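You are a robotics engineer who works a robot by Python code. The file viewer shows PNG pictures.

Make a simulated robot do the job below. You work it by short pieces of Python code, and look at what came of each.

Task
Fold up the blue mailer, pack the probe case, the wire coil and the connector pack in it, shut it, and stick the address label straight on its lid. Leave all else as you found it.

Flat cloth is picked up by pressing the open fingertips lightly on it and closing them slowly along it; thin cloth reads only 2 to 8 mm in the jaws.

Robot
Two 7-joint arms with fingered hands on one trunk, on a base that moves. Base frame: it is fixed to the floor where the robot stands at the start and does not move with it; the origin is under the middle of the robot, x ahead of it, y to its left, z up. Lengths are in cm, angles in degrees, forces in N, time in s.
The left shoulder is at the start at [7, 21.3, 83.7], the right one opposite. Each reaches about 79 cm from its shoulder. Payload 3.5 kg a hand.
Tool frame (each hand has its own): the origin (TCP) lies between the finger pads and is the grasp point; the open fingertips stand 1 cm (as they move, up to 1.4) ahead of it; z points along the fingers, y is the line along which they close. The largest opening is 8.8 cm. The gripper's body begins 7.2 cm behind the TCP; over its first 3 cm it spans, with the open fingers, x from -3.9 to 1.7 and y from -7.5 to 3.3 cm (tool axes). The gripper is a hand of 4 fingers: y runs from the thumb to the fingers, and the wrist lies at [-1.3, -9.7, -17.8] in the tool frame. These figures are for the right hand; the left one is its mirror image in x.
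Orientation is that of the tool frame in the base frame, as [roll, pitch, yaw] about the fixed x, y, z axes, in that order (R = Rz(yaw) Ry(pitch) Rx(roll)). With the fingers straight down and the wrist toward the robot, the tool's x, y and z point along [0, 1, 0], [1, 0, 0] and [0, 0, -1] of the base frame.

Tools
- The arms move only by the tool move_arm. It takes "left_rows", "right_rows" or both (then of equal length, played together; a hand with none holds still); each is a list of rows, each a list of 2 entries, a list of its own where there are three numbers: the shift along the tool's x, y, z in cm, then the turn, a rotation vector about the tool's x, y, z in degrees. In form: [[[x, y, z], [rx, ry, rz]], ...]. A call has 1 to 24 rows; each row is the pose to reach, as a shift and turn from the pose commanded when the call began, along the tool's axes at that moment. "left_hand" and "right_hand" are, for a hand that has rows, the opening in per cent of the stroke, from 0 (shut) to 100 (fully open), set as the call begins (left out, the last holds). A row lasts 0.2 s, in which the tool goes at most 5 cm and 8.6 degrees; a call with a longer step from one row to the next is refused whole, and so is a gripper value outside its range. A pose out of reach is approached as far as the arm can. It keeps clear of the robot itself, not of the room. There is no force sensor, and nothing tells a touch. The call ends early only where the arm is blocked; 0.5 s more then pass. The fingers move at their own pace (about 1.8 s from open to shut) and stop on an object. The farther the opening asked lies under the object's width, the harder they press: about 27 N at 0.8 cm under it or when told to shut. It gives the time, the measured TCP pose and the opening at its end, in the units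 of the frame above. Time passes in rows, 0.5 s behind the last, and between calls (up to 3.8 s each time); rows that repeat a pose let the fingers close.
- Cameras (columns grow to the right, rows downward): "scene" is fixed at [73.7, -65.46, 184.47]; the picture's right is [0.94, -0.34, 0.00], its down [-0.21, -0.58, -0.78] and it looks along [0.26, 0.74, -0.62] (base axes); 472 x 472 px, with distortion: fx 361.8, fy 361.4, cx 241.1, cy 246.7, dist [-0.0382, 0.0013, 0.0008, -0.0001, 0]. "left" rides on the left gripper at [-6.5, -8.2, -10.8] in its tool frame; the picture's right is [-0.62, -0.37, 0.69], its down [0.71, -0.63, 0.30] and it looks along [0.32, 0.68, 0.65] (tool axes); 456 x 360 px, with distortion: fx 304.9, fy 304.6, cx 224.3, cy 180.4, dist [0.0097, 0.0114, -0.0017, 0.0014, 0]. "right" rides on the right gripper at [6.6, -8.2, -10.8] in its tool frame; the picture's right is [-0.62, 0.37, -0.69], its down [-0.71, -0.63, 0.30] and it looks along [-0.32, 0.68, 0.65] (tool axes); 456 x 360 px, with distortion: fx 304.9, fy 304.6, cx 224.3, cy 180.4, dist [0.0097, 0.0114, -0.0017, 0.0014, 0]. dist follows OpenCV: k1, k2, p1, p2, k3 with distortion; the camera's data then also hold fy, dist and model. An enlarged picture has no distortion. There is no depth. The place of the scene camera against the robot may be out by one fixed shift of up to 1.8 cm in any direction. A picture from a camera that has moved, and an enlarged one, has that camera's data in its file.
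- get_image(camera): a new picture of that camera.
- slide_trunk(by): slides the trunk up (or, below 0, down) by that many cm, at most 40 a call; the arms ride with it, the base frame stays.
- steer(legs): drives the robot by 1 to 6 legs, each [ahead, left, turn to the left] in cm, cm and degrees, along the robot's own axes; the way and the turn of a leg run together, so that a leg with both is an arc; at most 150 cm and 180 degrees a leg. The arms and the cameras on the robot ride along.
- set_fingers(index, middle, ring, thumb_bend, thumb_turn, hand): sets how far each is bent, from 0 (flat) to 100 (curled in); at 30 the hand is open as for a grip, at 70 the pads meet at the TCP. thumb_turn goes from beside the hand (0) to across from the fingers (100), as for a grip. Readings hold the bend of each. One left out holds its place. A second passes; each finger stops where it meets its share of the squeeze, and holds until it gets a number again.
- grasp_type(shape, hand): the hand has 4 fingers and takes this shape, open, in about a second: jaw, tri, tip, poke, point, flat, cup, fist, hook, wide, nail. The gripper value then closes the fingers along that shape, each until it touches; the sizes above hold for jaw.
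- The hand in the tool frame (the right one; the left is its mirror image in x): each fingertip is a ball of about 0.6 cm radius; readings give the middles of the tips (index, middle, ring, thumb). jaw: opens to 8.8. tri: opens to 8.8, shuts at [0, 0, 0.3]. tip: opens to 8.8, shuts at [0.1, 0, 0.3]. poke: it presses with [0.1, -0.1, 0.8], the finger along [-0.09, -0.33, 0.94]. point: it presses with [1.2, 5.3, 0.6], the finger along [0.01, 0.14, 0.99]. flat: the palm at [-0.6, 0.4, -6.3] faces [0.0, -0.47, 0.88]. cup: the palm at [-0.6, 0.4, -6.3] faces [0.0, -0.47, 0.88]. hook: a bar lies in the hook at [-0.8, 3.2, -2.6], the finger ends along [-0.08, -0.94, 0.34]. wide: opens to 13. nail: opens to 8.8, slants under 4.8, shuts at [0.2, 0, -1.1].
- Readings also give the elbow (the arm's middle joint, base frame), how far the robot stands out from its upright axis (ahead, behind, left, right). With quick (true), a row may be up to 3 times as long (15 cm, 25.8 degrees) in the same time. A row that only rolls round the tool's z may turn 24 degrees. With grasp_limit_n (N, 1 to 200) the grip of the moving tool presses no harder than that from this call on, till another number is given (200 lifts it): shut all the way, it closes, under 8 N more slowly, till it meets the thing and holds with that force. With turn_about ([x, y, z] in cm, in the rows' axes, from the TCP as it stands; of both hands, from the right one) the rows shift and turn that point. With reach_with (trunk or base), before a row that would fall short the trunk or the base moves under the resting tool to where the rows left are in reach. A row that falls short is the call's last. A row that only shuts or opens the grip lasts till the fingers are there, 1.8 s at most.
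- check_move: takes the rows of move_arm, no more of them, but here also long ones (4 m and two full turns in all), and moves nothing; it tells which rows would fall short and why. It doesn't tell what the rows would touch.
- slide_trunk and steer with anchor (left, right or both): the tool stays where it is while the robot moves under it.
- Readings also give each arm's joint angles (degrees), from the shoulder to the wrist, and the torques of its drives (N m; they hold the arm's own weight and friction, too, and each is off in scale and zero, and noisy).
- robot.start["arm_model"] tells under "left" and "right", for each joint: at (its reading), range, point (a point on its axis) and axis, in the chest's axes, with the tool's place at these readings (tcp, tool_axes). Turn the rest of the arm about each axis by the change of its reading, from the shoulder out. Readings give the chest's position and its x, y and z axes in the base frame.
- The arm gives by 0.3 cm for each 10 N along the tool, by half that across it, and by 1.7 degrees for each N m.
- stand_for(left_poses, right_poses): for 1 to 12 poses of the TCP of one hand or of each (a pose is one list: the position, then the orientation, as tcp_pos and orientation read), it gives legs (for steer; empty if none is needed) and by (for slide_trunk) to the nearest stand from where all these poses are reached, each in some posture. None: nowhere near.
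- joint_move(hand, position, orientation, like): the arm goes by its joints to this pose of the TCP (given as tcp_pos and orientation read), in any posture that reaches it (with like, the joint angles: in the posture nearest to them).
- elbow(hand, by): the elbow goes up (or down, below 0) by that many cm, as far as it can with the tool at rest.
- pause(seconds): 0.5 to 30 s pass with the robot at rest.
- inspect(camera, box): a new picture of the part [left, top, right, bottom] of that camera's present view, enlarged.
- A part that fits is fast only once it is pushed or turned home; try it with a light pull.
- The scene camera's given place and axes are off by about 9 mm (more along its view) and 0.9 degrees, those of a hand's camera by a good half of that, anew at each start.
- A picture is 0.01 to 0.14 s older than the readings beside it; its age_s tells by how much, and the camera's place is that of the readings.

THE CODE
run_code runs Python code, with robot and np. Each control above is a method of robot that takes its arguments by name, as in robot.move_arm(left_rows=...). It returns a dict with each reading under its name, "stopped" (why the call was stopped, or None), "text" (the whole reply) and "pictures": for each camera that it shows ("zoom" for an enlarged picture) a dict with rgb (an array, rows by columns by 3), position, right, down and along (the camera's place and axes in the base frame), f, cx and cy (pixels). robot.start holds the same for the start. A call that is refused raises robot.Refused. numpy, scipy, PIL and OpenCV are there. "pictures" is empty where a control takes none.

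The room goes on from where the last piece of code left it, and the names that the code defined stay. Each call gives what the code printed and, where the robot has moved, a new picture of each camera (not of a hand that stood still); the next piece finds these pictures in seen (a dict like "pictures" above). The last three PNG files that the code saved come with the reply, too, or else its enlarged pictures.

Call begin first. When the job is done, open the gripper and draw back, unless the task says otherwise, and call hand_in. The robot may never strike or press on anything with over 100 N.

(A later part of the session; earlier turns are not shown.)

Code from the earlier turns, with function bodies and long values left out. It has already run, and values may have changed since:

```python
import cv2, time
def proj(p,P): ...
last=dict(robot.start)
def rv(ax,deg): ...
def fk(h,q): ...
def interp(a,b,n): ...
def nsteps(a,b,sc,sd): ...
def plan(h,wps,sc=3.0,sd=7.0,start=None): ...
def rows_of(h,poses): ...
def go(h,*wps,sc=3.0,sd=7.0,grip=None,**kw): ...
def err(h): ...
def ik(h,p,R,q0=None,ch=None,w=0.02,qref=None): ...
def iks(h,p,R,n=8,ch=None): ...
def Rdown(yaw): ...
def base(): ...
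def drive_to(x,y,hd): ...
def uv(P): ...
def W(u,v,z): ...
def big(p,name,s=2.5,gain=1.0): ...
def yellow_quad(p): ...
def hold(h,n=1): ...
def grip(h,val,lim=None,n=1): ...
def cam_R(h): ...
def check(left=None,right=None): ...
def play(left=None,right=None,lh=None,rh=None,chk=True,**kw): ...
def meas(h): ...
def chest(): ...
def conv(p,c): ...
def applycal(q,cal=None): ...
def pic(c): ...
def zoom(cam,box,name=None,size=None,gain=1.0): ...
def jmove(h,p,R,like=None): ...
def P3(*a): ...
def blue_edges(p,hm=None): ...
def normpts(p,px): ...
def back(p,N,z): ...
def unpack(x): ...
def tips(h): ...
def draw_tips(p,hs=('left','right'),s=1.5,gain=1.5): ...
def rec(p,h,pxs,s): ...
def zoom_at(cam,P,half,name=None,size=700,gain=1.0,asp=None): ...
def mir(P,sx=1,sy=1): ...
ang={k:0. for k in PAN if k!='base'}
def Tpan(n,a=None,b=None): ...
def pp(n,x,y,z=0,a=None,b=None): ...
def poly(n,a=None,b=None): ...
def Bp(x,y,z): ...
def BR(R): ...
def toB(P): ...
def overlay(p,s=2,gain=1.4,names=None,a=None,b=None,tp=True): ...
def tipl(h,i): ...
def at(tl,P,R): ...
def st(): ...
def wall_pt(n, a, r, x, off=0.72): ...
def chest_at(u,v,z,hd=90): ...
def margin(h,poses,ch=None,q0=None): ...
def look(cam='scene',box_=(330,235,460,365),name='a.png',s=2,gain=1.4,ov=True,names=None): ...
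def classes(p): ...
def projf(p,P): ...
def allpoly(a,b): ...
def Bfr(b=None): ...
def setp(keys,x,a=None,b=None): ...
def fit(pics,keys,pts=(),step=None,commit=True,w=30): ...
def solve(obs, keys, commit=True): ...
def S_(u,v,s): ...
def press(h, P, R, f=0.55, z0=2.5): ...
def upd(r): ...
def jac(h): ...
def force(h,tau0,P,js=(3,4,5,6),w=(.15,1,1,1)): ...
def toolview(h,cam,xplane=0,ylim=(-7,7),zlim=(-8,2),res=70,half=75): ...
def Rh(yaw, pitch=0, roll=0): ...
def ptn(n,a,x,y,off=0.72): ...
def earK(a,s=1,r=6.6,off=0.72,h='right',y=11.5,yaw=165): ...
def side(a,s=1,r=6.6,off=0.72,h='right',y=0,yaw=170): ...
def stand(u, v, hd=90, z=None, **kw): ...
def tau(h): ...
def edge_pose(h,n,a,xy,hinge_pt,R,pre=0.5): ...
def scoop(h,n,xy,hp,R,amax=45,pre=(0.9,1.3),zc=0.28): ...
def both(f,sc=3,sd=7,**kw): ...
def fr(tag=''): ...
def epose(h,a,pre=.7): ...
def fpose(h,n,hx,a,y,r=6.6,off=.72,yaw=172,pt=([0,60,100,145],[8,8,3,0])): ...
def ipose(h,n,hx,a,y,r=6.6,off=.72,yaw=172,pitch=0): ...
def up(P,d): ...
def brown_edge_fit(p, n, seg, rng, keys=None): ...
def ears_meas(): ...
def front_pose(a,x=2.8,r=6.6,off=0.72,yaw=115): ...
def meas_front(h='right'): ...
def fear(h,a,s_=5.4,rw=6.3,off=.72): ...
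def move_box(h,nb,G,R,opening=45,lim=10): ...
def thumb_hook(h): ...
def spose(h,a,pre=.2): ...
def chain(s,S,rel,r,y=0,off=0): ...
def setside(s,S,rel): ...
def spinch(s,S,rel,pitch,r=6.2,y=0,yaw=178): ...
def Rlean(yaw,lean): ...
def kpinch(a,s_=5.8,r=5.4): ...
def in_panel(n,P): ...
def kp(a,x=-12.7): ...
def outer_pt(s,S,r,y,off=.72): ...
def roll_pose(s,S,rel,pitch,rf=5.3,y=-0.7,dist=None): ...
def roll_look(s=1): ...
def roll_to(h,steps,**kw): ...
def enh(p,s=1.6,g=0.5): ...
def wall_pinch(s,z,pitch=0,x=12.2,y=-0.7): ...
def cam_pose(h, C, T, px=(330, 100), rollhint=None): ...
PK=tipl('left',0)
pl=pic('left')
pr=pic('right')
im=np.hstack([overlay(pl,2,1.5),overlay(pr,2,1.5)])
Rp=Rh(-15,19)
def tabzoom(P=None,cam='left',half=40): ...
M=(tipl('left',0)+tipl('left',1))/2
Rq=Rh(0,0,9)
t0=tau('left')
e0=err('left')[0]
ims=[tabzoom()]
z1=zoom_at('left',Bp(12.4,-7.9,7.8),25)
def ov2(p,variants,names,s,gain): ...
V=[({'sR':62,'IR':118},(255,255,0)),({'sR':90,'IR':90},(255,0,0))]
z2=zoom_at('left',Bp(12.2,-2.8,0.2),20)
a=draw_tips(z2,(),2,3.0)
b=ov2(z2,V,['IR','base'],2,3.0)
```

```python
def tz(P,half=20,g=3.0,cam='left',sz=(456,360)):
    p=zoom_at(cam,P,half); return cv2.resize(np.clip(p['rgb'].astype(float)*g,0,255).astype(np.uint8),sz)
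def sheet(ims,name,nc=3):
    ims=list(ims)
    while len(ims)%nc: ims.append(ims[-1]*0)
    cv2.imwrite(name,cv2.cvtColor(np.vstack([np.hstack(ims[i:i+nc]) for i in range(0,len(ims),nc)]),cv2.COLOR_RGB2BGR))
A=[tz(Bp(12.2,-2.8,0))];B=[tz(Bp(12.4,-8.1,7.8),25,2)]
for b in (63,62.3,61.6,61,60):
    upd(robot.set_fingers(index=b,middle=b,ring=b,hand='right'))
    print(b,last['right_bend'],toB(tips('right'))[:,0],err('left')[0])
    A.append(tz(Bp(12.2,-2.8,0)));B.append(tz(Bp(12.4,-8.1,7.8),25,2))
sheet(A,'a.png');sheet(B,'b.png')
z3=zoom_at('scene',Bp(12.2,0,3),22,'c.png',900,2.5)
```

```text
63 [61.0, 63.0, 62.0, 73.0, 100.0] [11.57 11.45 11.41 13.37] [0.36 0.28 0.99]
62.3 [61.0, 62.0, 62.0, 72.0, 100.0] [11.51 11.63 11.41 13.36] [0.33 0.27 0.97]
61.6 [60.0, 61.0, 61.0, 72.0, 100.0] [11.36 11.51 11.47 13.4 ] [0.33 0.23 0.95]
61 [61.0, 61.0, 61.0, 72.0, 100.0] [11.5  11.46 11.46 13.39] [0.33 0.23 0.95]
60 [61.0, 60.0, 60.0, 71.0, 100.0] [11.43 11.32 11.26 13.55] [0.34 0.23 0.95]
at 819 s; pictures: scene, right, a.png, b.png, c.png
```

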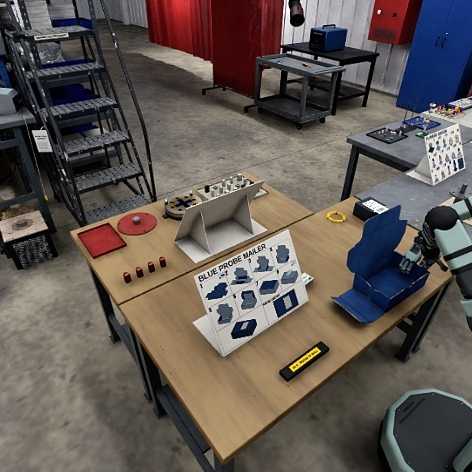

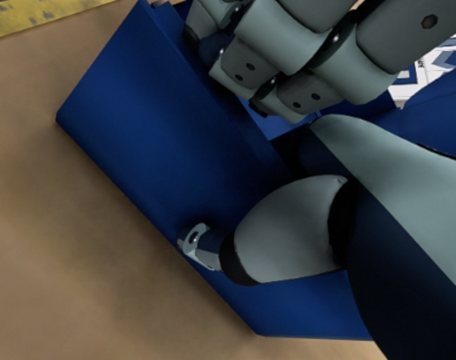

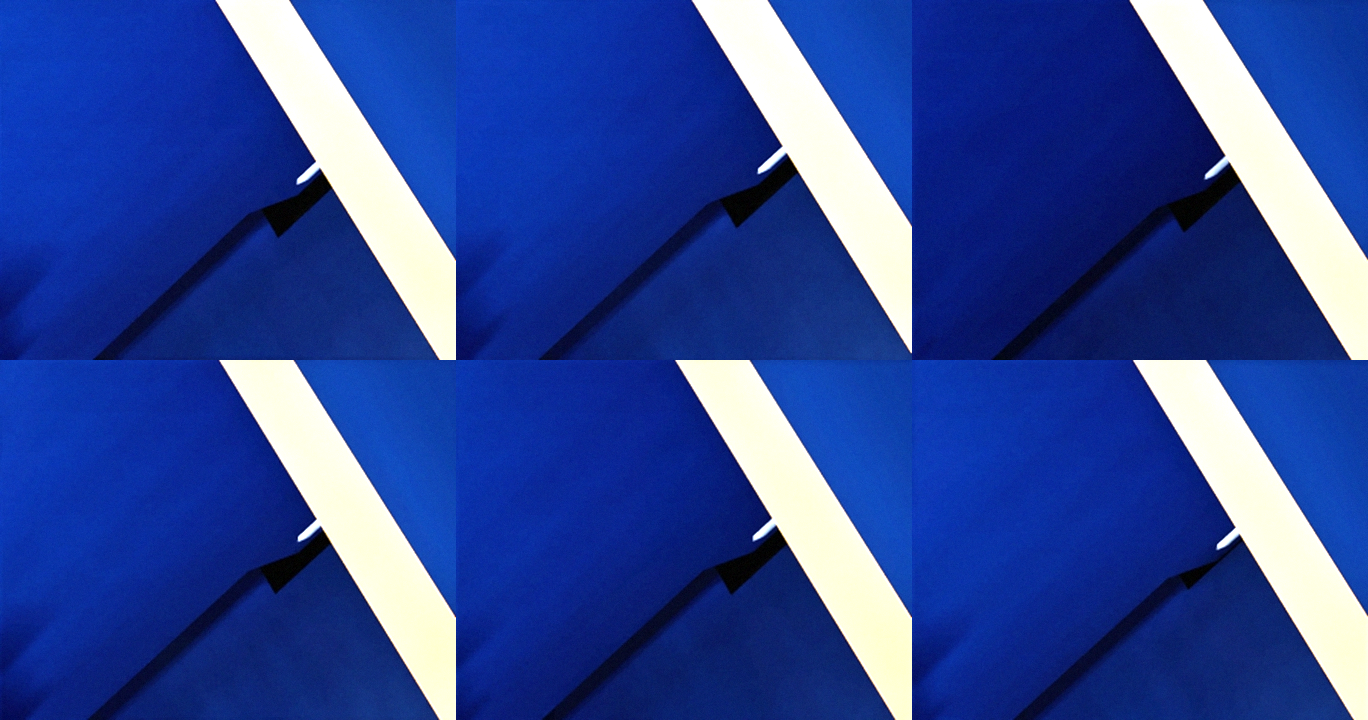

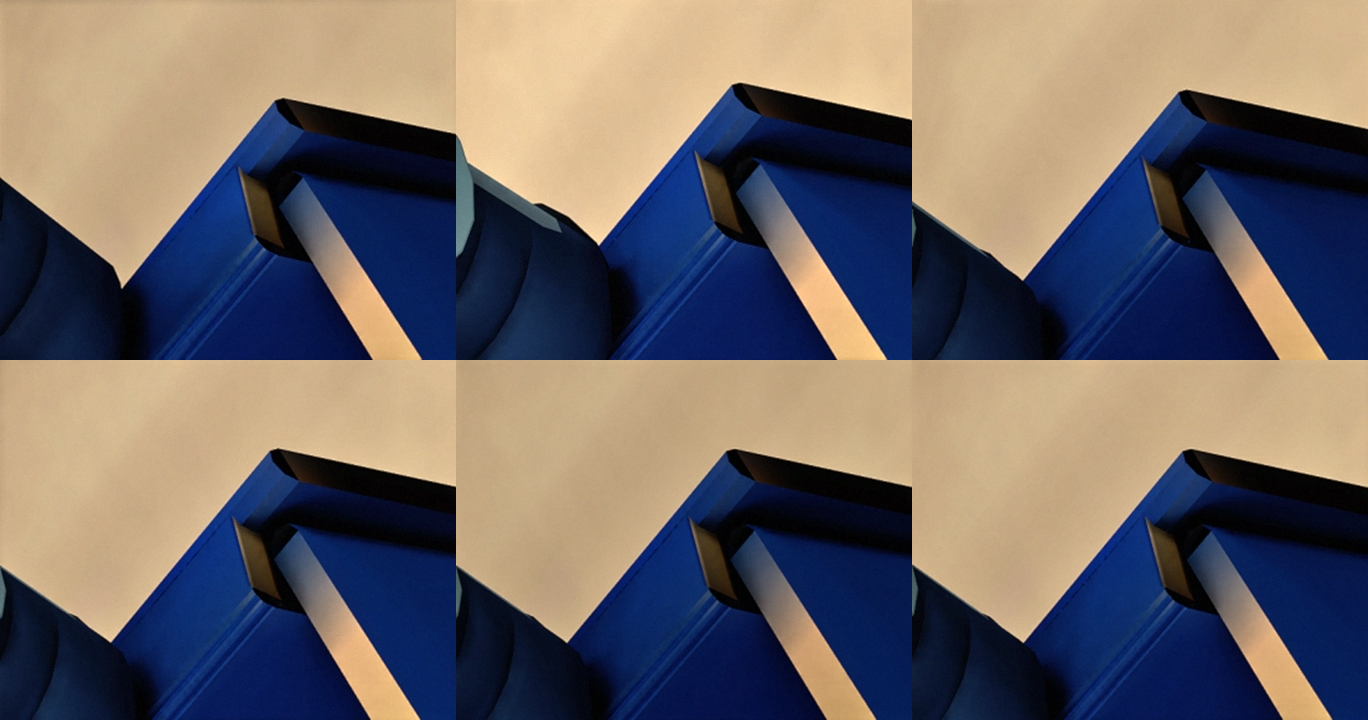

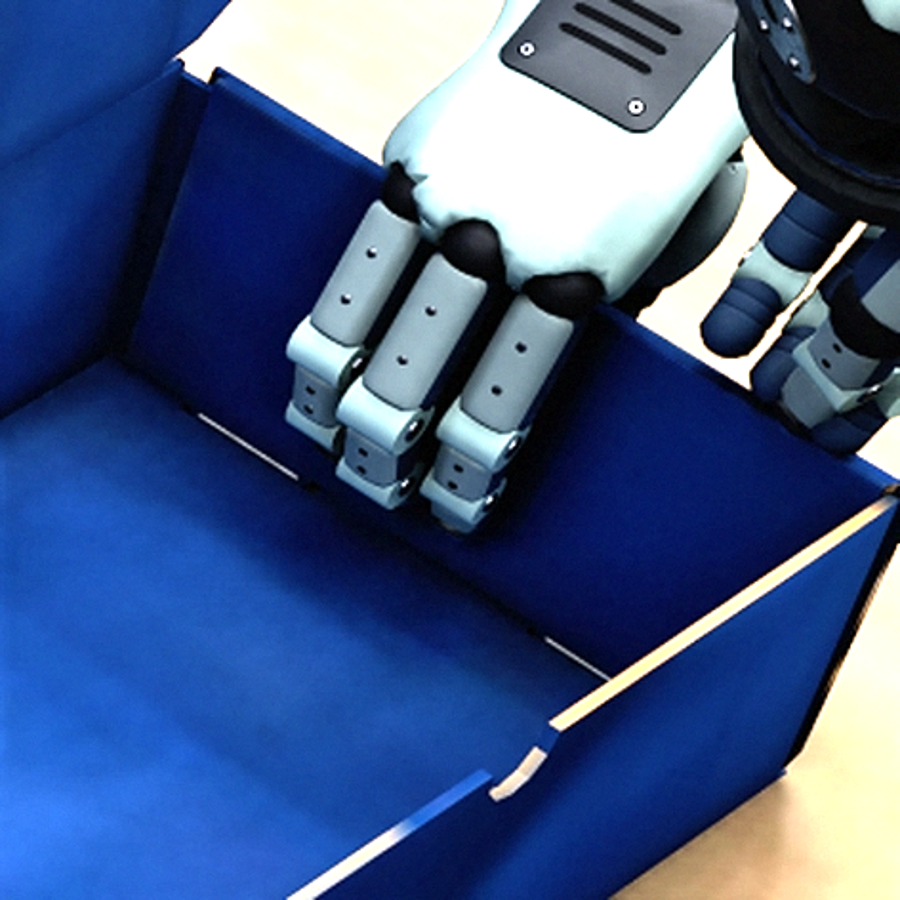

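```python
A=[tz(Bp(12.2,-2.8,0))]
for b in (59,58):
    upd(robot.set_fingers(index=b,middle=b,ring=b,hand='right'))
    print(b,last['right_bend'],toB(tips('right'))[:,0],err('left')[0])
    A.append(tz(Bp(12.2,-2.8,0)))
sheet(A,'a.png')
z3=zoom_at('scene',Bp(12.2,0,3),22,'c.png',900,2.5)
```

```text
59 [59.0, 59.0, 59.0, 71.0, 100.0] [11.18 11.16 11.1  13.48] [0.34 0.23 0.95]
58 [57.0, 57.0, 57.0, 71.0, 100.0] [11.04 10.98 10.91 13.48] [0.33 0.23 0.95]
at 821 s; pictures: scene, right, a.png, c.png
```

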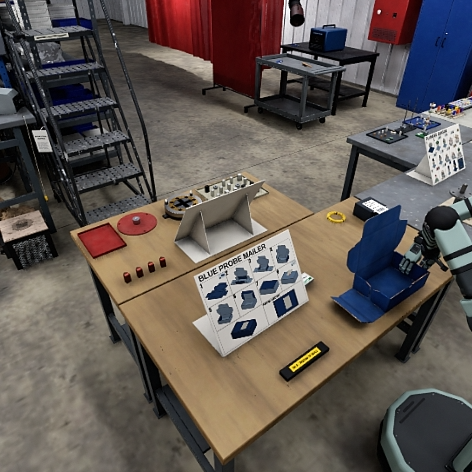

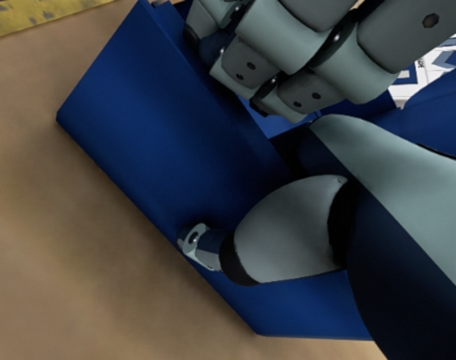

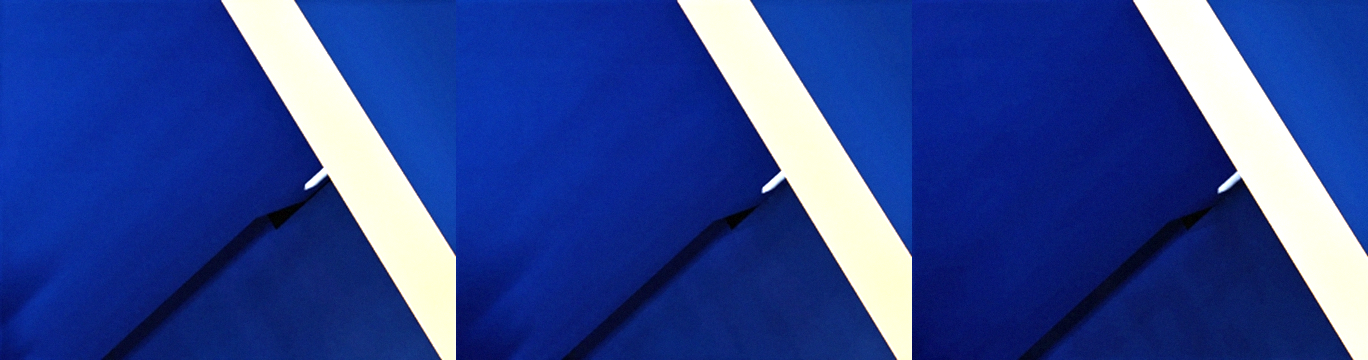

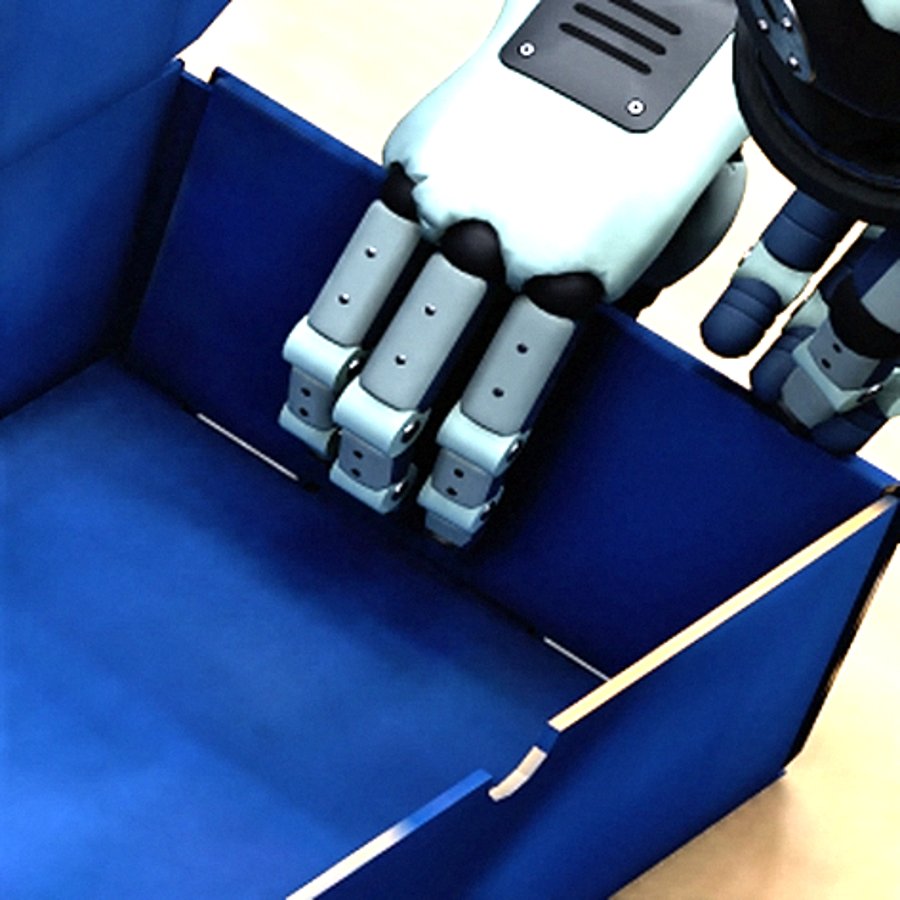

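```python
upd(robot.set_fingers(index=60.5,middle=60.5,ring=60.5,hand='right'))
A=[tz(Bp(12.2,-2.8,0))];B=[tz(Bp(12.4,-8.1,7.8),25,2)]
go('left',at(M,Bp(12.15,-6.2,9.6),Rq),sc=.6)
A.append(tz(Bp(12.2,-2.8,0)));B.append(tz(Bp(12.4,-8.1,7.8),25,2))
print(last['left_fingertips'],toB(tips('left')),err('left'))
M=(tipl('left',0)+tipl('left',1))/2
go('left',at(M,Bp(12.05,-6.2,9.3),Rq),sc=.6)
t0=tau('left'); e0=err('left')[0]; print(e0,toB(tips('left')))
for x,z in ((12.05,8.6),(12.0,8.2),(11.95,7.8),(11.9,7.4)):
    go('left',at(M,Bp(x,-6.2,z),Rq),sc=.5)
    T=toB(tips('left')); F=force('left',t0,tips('left')[:2].mean(0))[0]
    print(z,'tips',T[0],T[1],T[3],'err',err('left')[0],'F',F,last['left_bend'])
    A.append(tz(Bp(12.2,-2.8,0)));B.append(tz(Bp(12.4,-8.1,7.8),25,2))
    if T[0][0]<11.7: break
sheet(A,'a.png');sheet(B,'b.png')
z3=zoom_at('scene',Bp(12.2,0,3),22,'c.png',900,2.5)
```

```text
[[-0.5, -0.14, 0.22], [0.99, 0.25, 0.3], [2.29, 0.26, -0.02], [0.23, 0.15, 0.09]] [[12.09 -6.88  9.39]
 [12.48 -5.4   9.55]
 [12.49 -4.17 10.08]
 [12.38 -6.18  9.64]] (array([ 0.02,  0.01, -0.05]), array([0.2 , 0.  , 0.08]))
[-0.03  0.12 -0.1 ] [[11.47 -6.93  9.3 ]
 [12.17 -5.31  9.38]
 [12.23 -4.1   9.81]
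 [12.65 -6.28  9.65]]
8.6 tips [11.55 -6.9   8.87] [12.14 -5.32  8.89] [12.73 -6.26  9.23] err [0.05 0.15 0.18] F [1.55 0.48 4.12] [73.0, 71.0, 71.0, 75.0, 100.0]
at 824 s; pictures: scene, right, left, a.png, b.png, c.png
```

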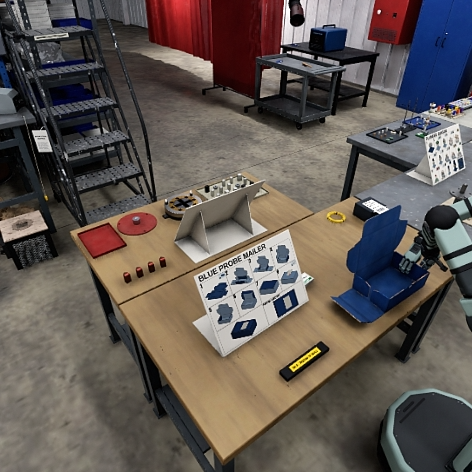

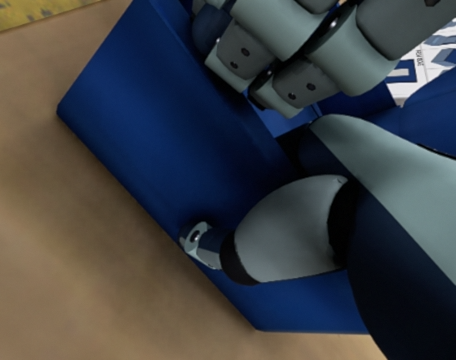

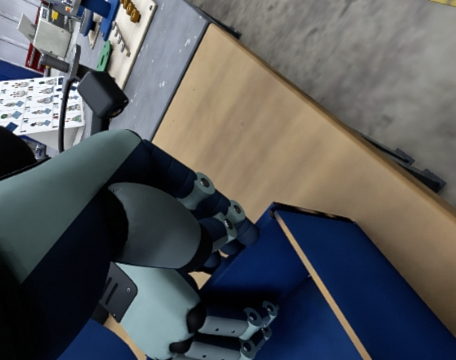

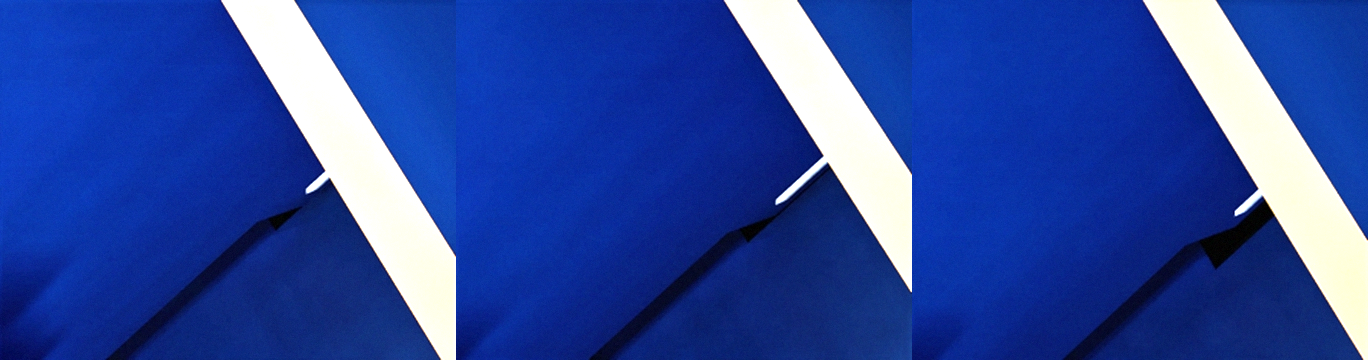

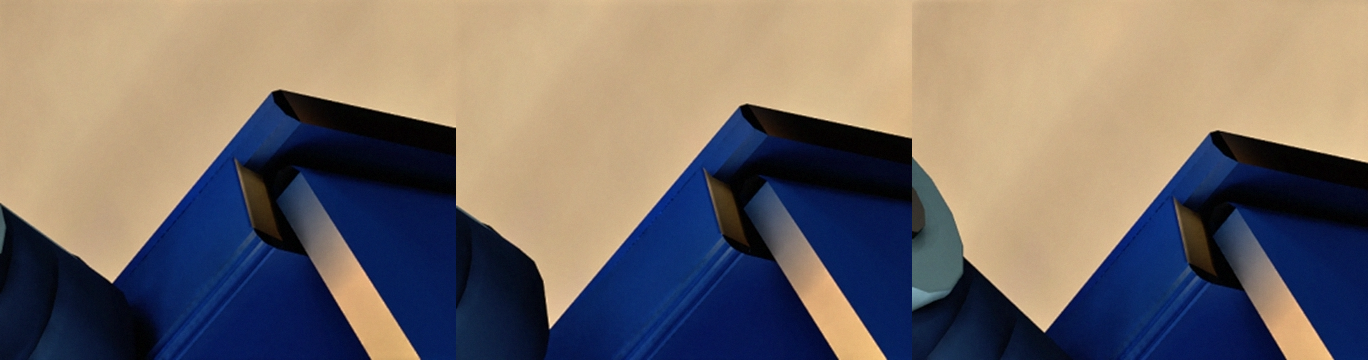

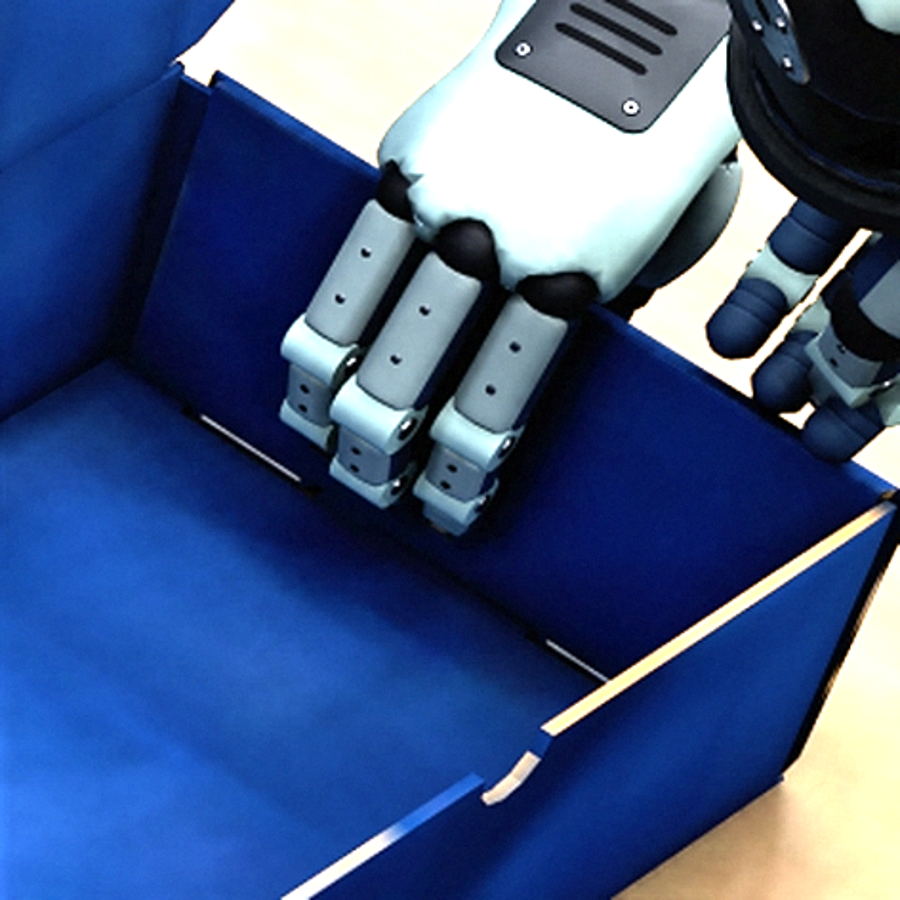

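```python
A=[];B=[]
for x,z in ((12.1,8.25),(12.1,7.9),(12.1,7.55)):
    go('left',at(M,Bp(x,-6.2,z),Rq),sc=.5)
    T=toB(tips('left')); F=force('left',t0,tips('left')[1])[0]
    print(z,'tips',T[0],T[1],T[3],'err',err('left')[0],'F',F,last['left_bend'])
    A.append(tz(Bp(12.2,-2.8,0)));B.append(tz(Bp(12.4,-8.1,7.8),25,2))
    if T[1][0]<11.7: break
sheet(A+B,'a.png',len(A))
z3=zoom_at('scene',Bp(12.2,0,3),22,'c.png',900,2.5)
```

```text
8.25 tips [11.86 -6.88  8.71] [12.41 -5.37  8.72] [13.03 -6.23  9.07] err [0.31 0.18 0.37] F [4.08 1.03 5.87] [74.0, 72.0, 71.0, 75.0, 100.0]
7.9 tips [11.58 -6.59  8.68] [12.09 -5.42  8.83] [12.82 -6.2   9.  ] err [0.11 0.29 0.68] F [6.75 0.78 8.12] [74.0, 72.0, 71.0, 75.0, 100.0]
7.55 tips [11.7  -6.52  8.78] [12.37 -5.37  8.72] [13.1  -6.16  8.89] err [0.39 0.34 0.92] F [ 8.29 -0.14 13.59] [74.0, 73.0, 71.0, 75.0, 100.0]
at 826 s; pictures: scene, a.png, c.png
```

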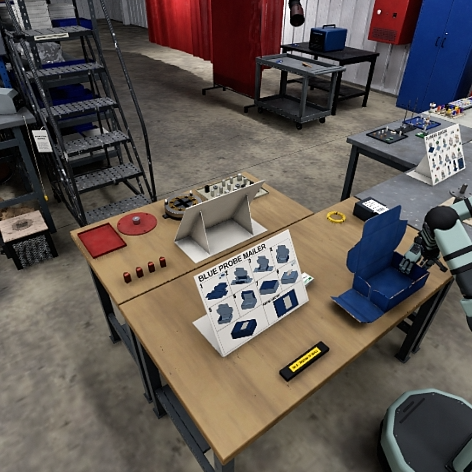

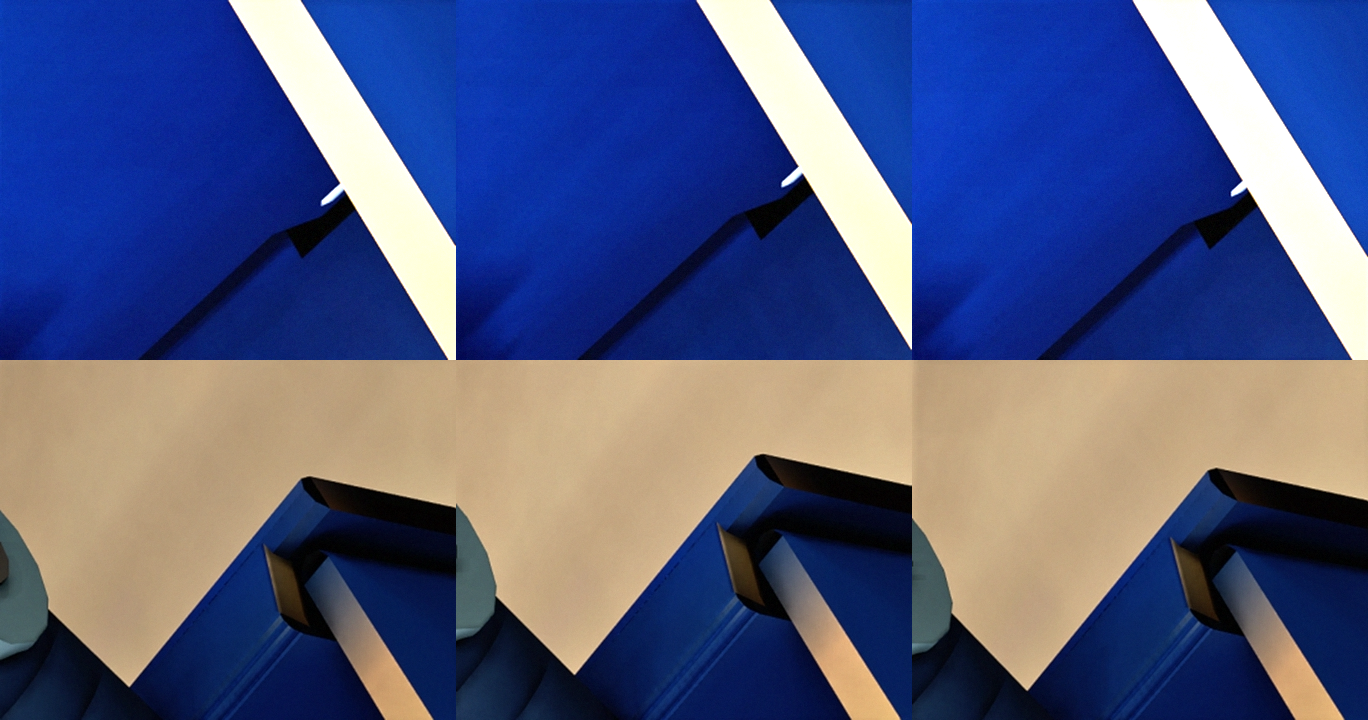

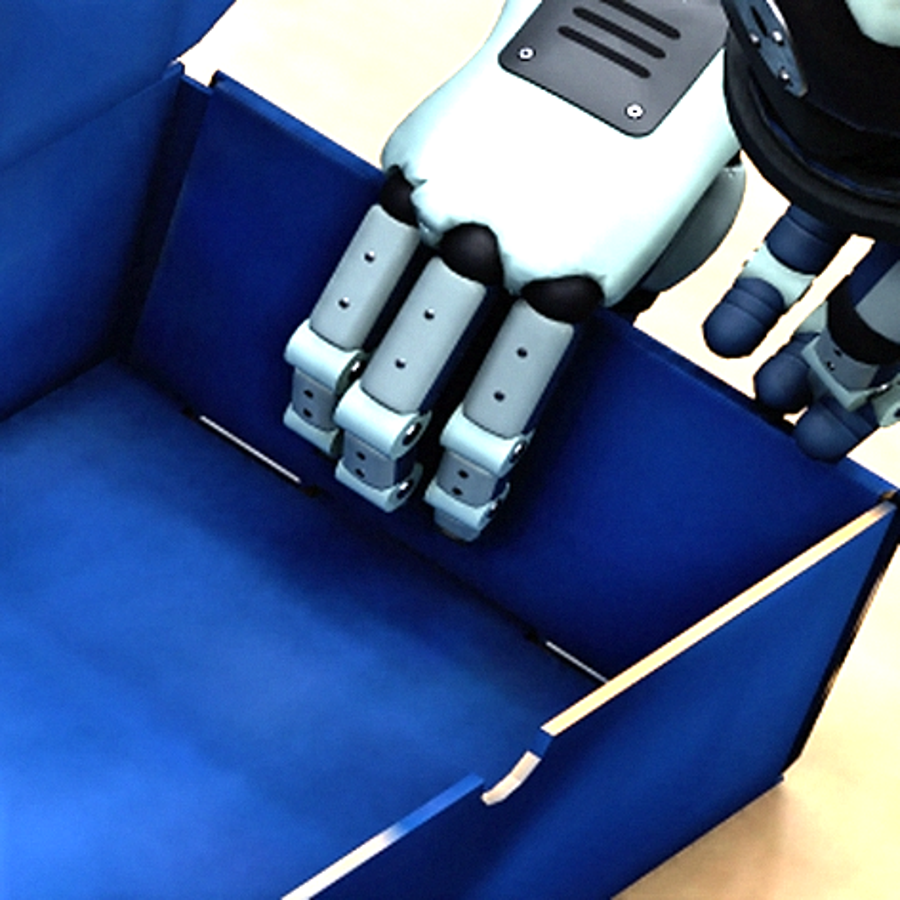

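```python
upd(robot.pause(seconds=6))
upd(robot.set_fingers(index=57,middle=57,ring=57,hand='right'))
A=[tz(Bp(12.2,-2.8,0))];B=[tz(Bp(12.4,-8.1,7.8),25,2)]
go('left',at(M,Bp(12.1,-6.2,8.5),Rq),sc=.4)
A.append(tz(Bp(12.2,-2.8,0)));B.append(tz(Bp(12.4,-8.1,7.8),25,2))
go('left',at(M,Bp(12.1,-6.2,9.8),Rq),sc=.6)
upd(robot.pause(seconds=2))
A.append(tz(Bp(12.2,-2.8,0)));B.append(tz(Bp(12.4,-8.1,7.8),25,2))
sheet(A+B,'a.png',len(A)); print(toB(tips('right')))
z3=zoom_at('scene',Bp(12.2,0,3),22,'c.png',900,2.5)
```

```text
[[10.88 -0.78  2.34]
 [10.88  0.84  2.51]
 [10.82  2.09  2.83]
 [13.45 -0.34  2.59]]
at 837 s; pictures: scene, right, left, a.png, c.png
```

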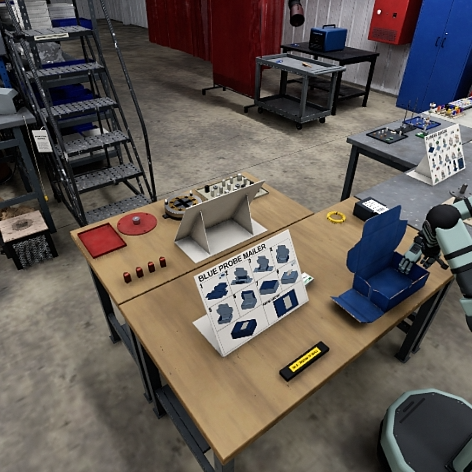

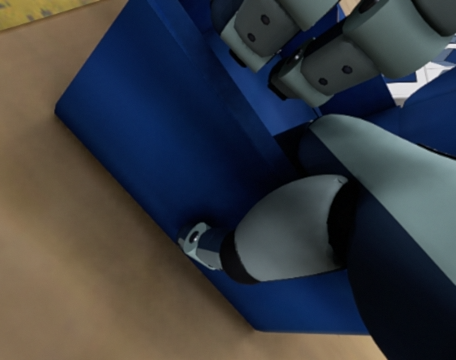

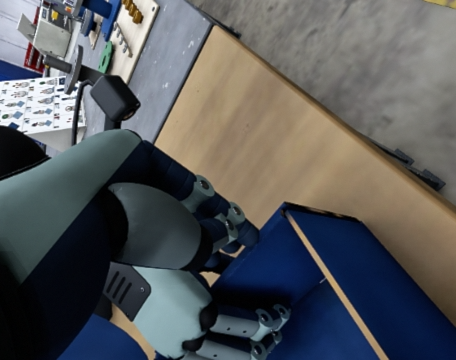

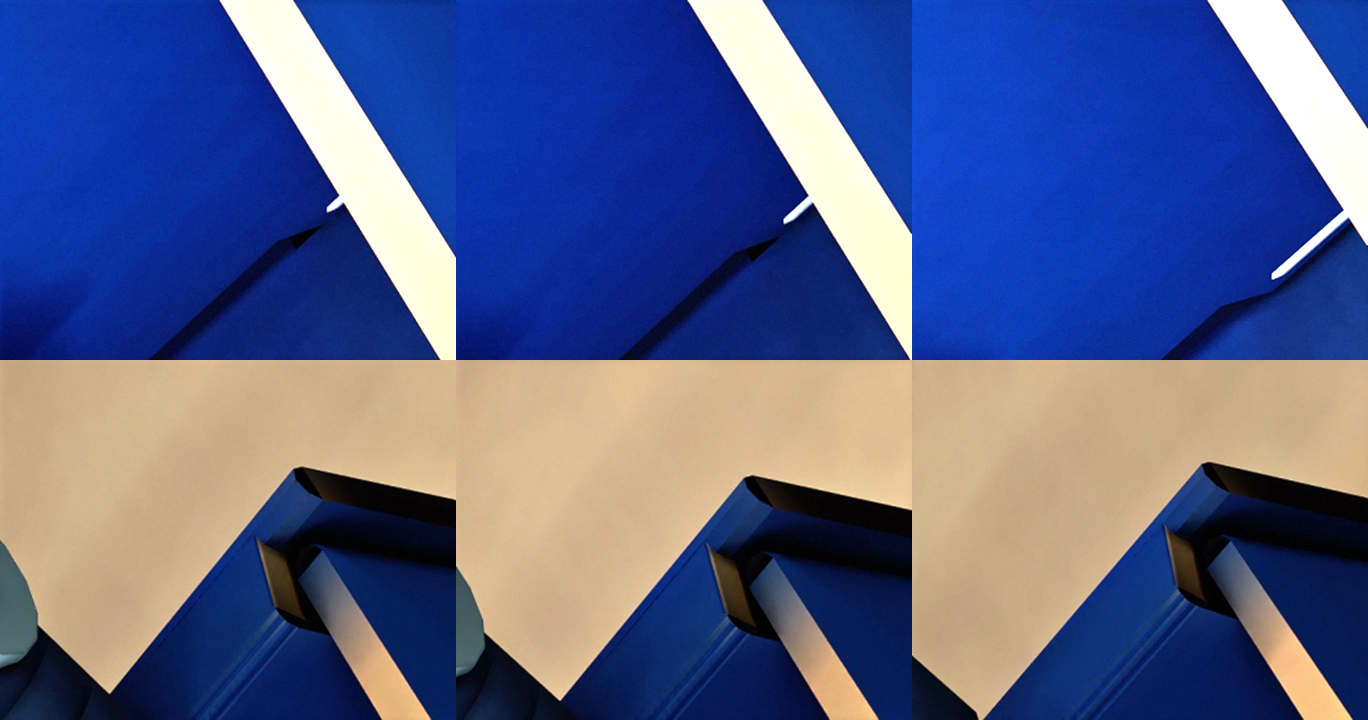

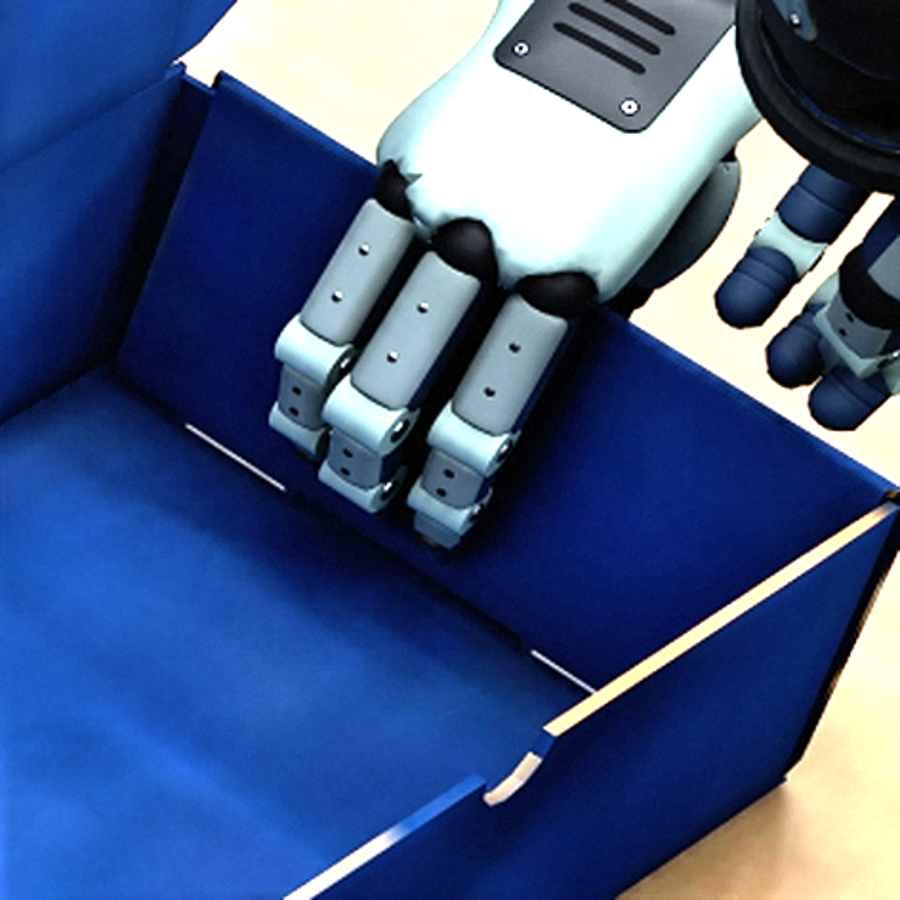

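```python
go('left',at(M,Bp(11,-7,13),Rq),at(M,Bp(-10,-5,14),Rh(20,0,5)),at(M,Bp(-27,-1,9),Rh(30,0,0)))
print(toB(pic('left')['position']), toB(pp('IL',-29.2,-4.3,0)))
z1=zoom_at('left',pp('IL',-29.2,-4.3,0),38,'a.png',1000,1.6)
z2=zoom_at('left',Bp(-12.2,-4.3,0),38,'b.png',900,2.5)
```

```text
[-31.23 -11.61  20.79] [-27.82  -4.3    4.59]
at 842 s; pictures: scene, left, a.png, b.png
```

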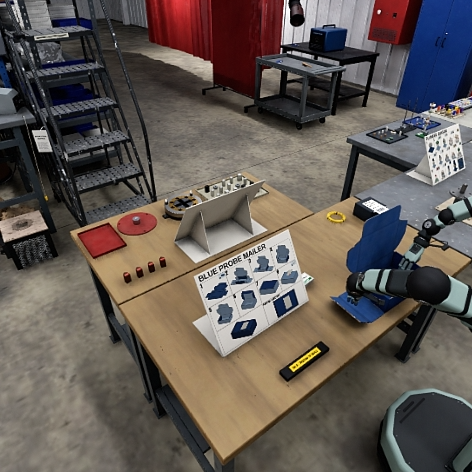

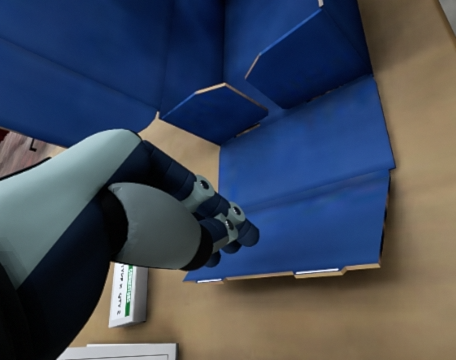

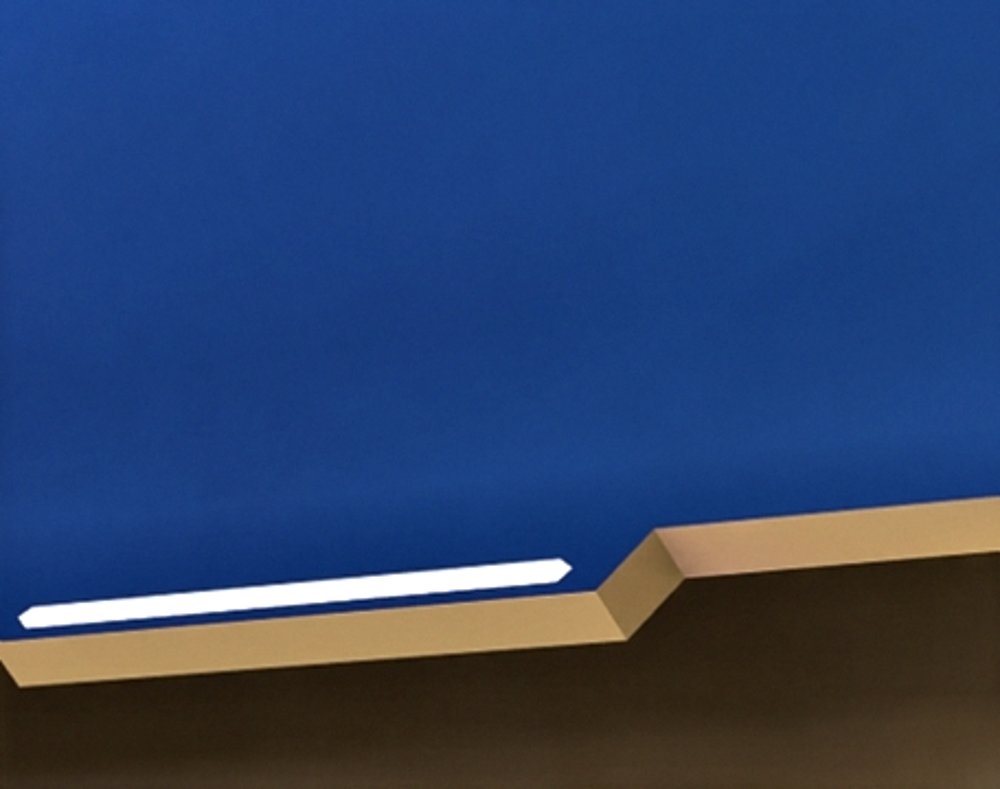

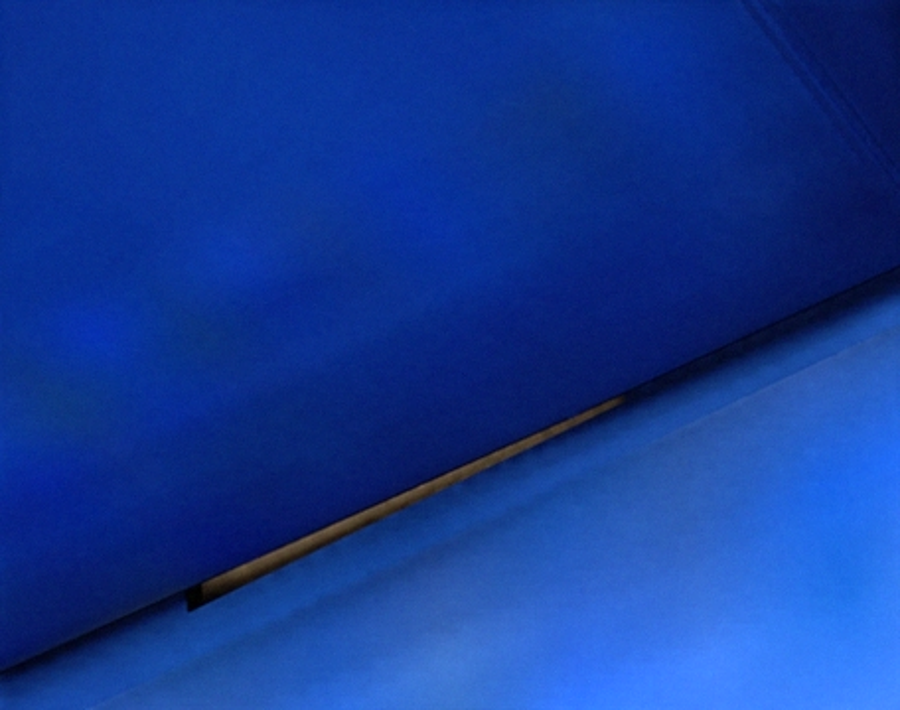

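```python
upd(robot.set_fingers(index=61,middle=61,ring=61,hand='right'))
go('left',at(M,Bp(-22,-5,14),Rh(30,0,0)),at(M,Bp(0,-10,14),Rh(60,19,0)))
upd(robot.grasp_type(shape='poke',hand='left'))
print(last['left_fingertips'],last['left_bend'])
PK=tipl('left',0)
Rp=Rh(70,19)
go('left',at(PK,Bp(8,-9,12.5),Rp),at(PK,Bp(12.1,-6.5,10),Rp),sc=2)
st(); print(toB(tips('left')),toB(tips('right')),toB(pic('left')['position']))
pl=pic('left'); pr=pic('right')
im=np.hstack([overlay(pl,2,1.5),overlay(pr,2,1.5)])
cv2.imwrite('c.png',cv2.cvtColor(im,cv2.COLOR_RGB2BGR))
z1=zoom_at('left',Bp(12.4,-7.5,8.3),38,'a.png',900,2.0)
z1=zoom_at('right',Bp(12.4,-5.5,8.3),60,'b.png',900,2.0)
```

```text
left hand would fall short: row 10, 11 (row 10: joint 4 at its end (1 is at the shoulder); short by 2.8 cm and 5.0 degrees; the last pose is in reach with the trunk moved by -10.0 cm; with reach_with the robot looks for a place from which the rows are in reach)
left fingertips at the last pose, as now bent (base frame): [[171.0, 5.9, 94.0], [170.0, 6.8, 94.0], [168.5, 7.1, 94.2], [170.7, 7.0, 94.5]]
Traceback (most recent call last):
  File "code131", line 2, in <module>
    go('left',at(M,Bp(-22,-5,14),Rh(30,0,0)),at(M,Bp(0,-10,14),Rh(60,19,0)))
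    ~~^^^^^^^^^^^^^^^^^^^^^^^^^^^^^^^^^^^^^^^^^^^^^^^^^^^^^^^^^^^^^^^^^^^^^^
  File "code7", line 37, in go
    return play(**{h:plan(h,wps,sc,sd),h[0]+'h':grip},**kw)
  File "code28", line 12, in play
    if 'short' in t: print(t[:600]); raise RuntimeError('unreachable')
                                     ^^^^^^^^^^^^^^^^^^^^^^^^^^^^^^^^^
RuntimeError: unreachable
at 843 s; pictures: scene, right
```

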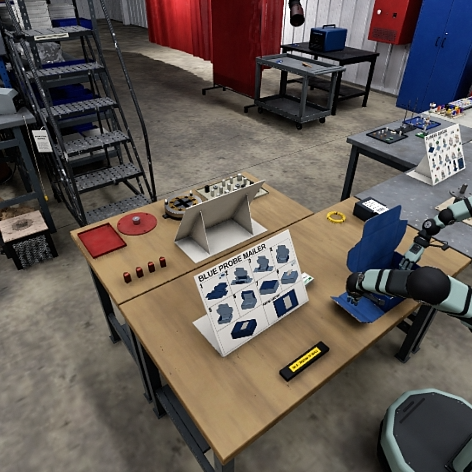

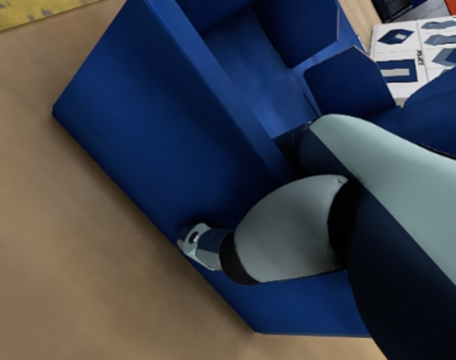

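```python
for yw in (45,60,75,90):
    print(yw,[ (round(m,0),np.round(q)) for m,q,_ in margin('left',[at(PK,Bp(12.1,-6.5,10),Rh(yw,19))],q0=last['left_joint angles'])])
go('left',at(M,Bp(-22,-3,14),Rh(30,0,0)),at(M,Bp(2,-5,14),Rh(25,10,0)))
upd(robot.grasp_type(shape='poke',hand='left'))
print(last['left_fingertips'],last['left_bend'])
PK=tipl('left',0)
```

```text
45 [(np.float64(18.0), array([108.,   9.,  73., 126.,  46.,  48., -29.]))]
60 [(np.float64(11.0), array([123., -12.,  67., 124.,  65.,  44.,  20.]))]
75 [(np.float64(8.0), array([  60.,    5.,   94.,  122.,  -13.,  107., -114.]))]
90 [(np.float64(-2.0), array([ 58.,  -1.,  97., 115.,  -0., 115., -97.]))]
[[-0.23, 0.27, 0.31], [0.88, -0.31, -3.5], [2.1, -0.7, -4.23], [-1.0, 0.22, -3.13]] [70.0, 90.0, 93.0, 100.0, 92.0]
at 848 s; pictures: scene, left
```

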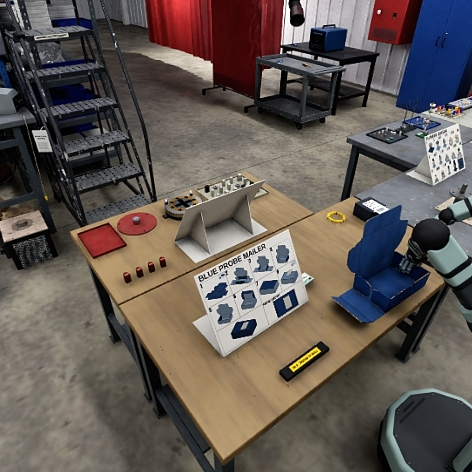

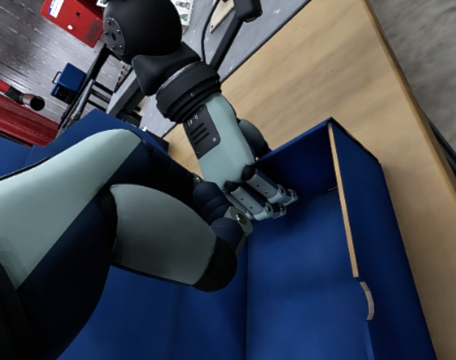

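```python
Rp=Rh(50,17)
go('left',at(PK,Bp(8,-7.5,12.5),Rp),at(PK,Bp(12.1,-6.3,9.8),Rp),sc=2)
PK=tipl('left',0)
st(); print(toB(tips('left')),toB(tips('right')),toB(pic('left')['position']))
pl=pic('left'); pr=pic('right')
im=np.hstack([overlay(pl,2,1.5),overlay(pr,2,1.5)])
cv2.imwrite('c.png',cv2.cvtColor(im,cv2.COLOR_RGB2BGR))
z1=zoom_at('left',Bp(12.4,-7.0,8.3),38,'a.png',900,2.0)
z1=zoom_at('right',Bp(12.4,-5.5,8.3),60,'b.png',900,2.0)
```

```text
left err [ 0.06  0.22 -0.19] [-0.01  0.14 -0.22] bend [71.0, 93.0, 95.0, 100.0, 100.0] q [136. -11.  52. 126.  29.  41.  -1.]
right err [ 0.08  0.03 -0.11] [ 0.1  0.1 -0. ] bend [63.0, 60.0, 61.0, 71.0, 100.0] q [ 119.   34.   34.  103.   10.  -28. -106.]
[[11.89 -6.24  9.47]
 [10.23 -6.76 13.59]
 [ 8.99 -6.32 14.06]
 [11.29 -7.56 13.08]] [[11.64 -0.8   2.48]
 [11.52  0.89  2.41]
 [11.48  2.09  2.77]
 [13.76 -0.36  2.51]] [  9.32 -19.83  18.39]
at 850 s; pictures: scene, left, c.png, a.png, b.png
```

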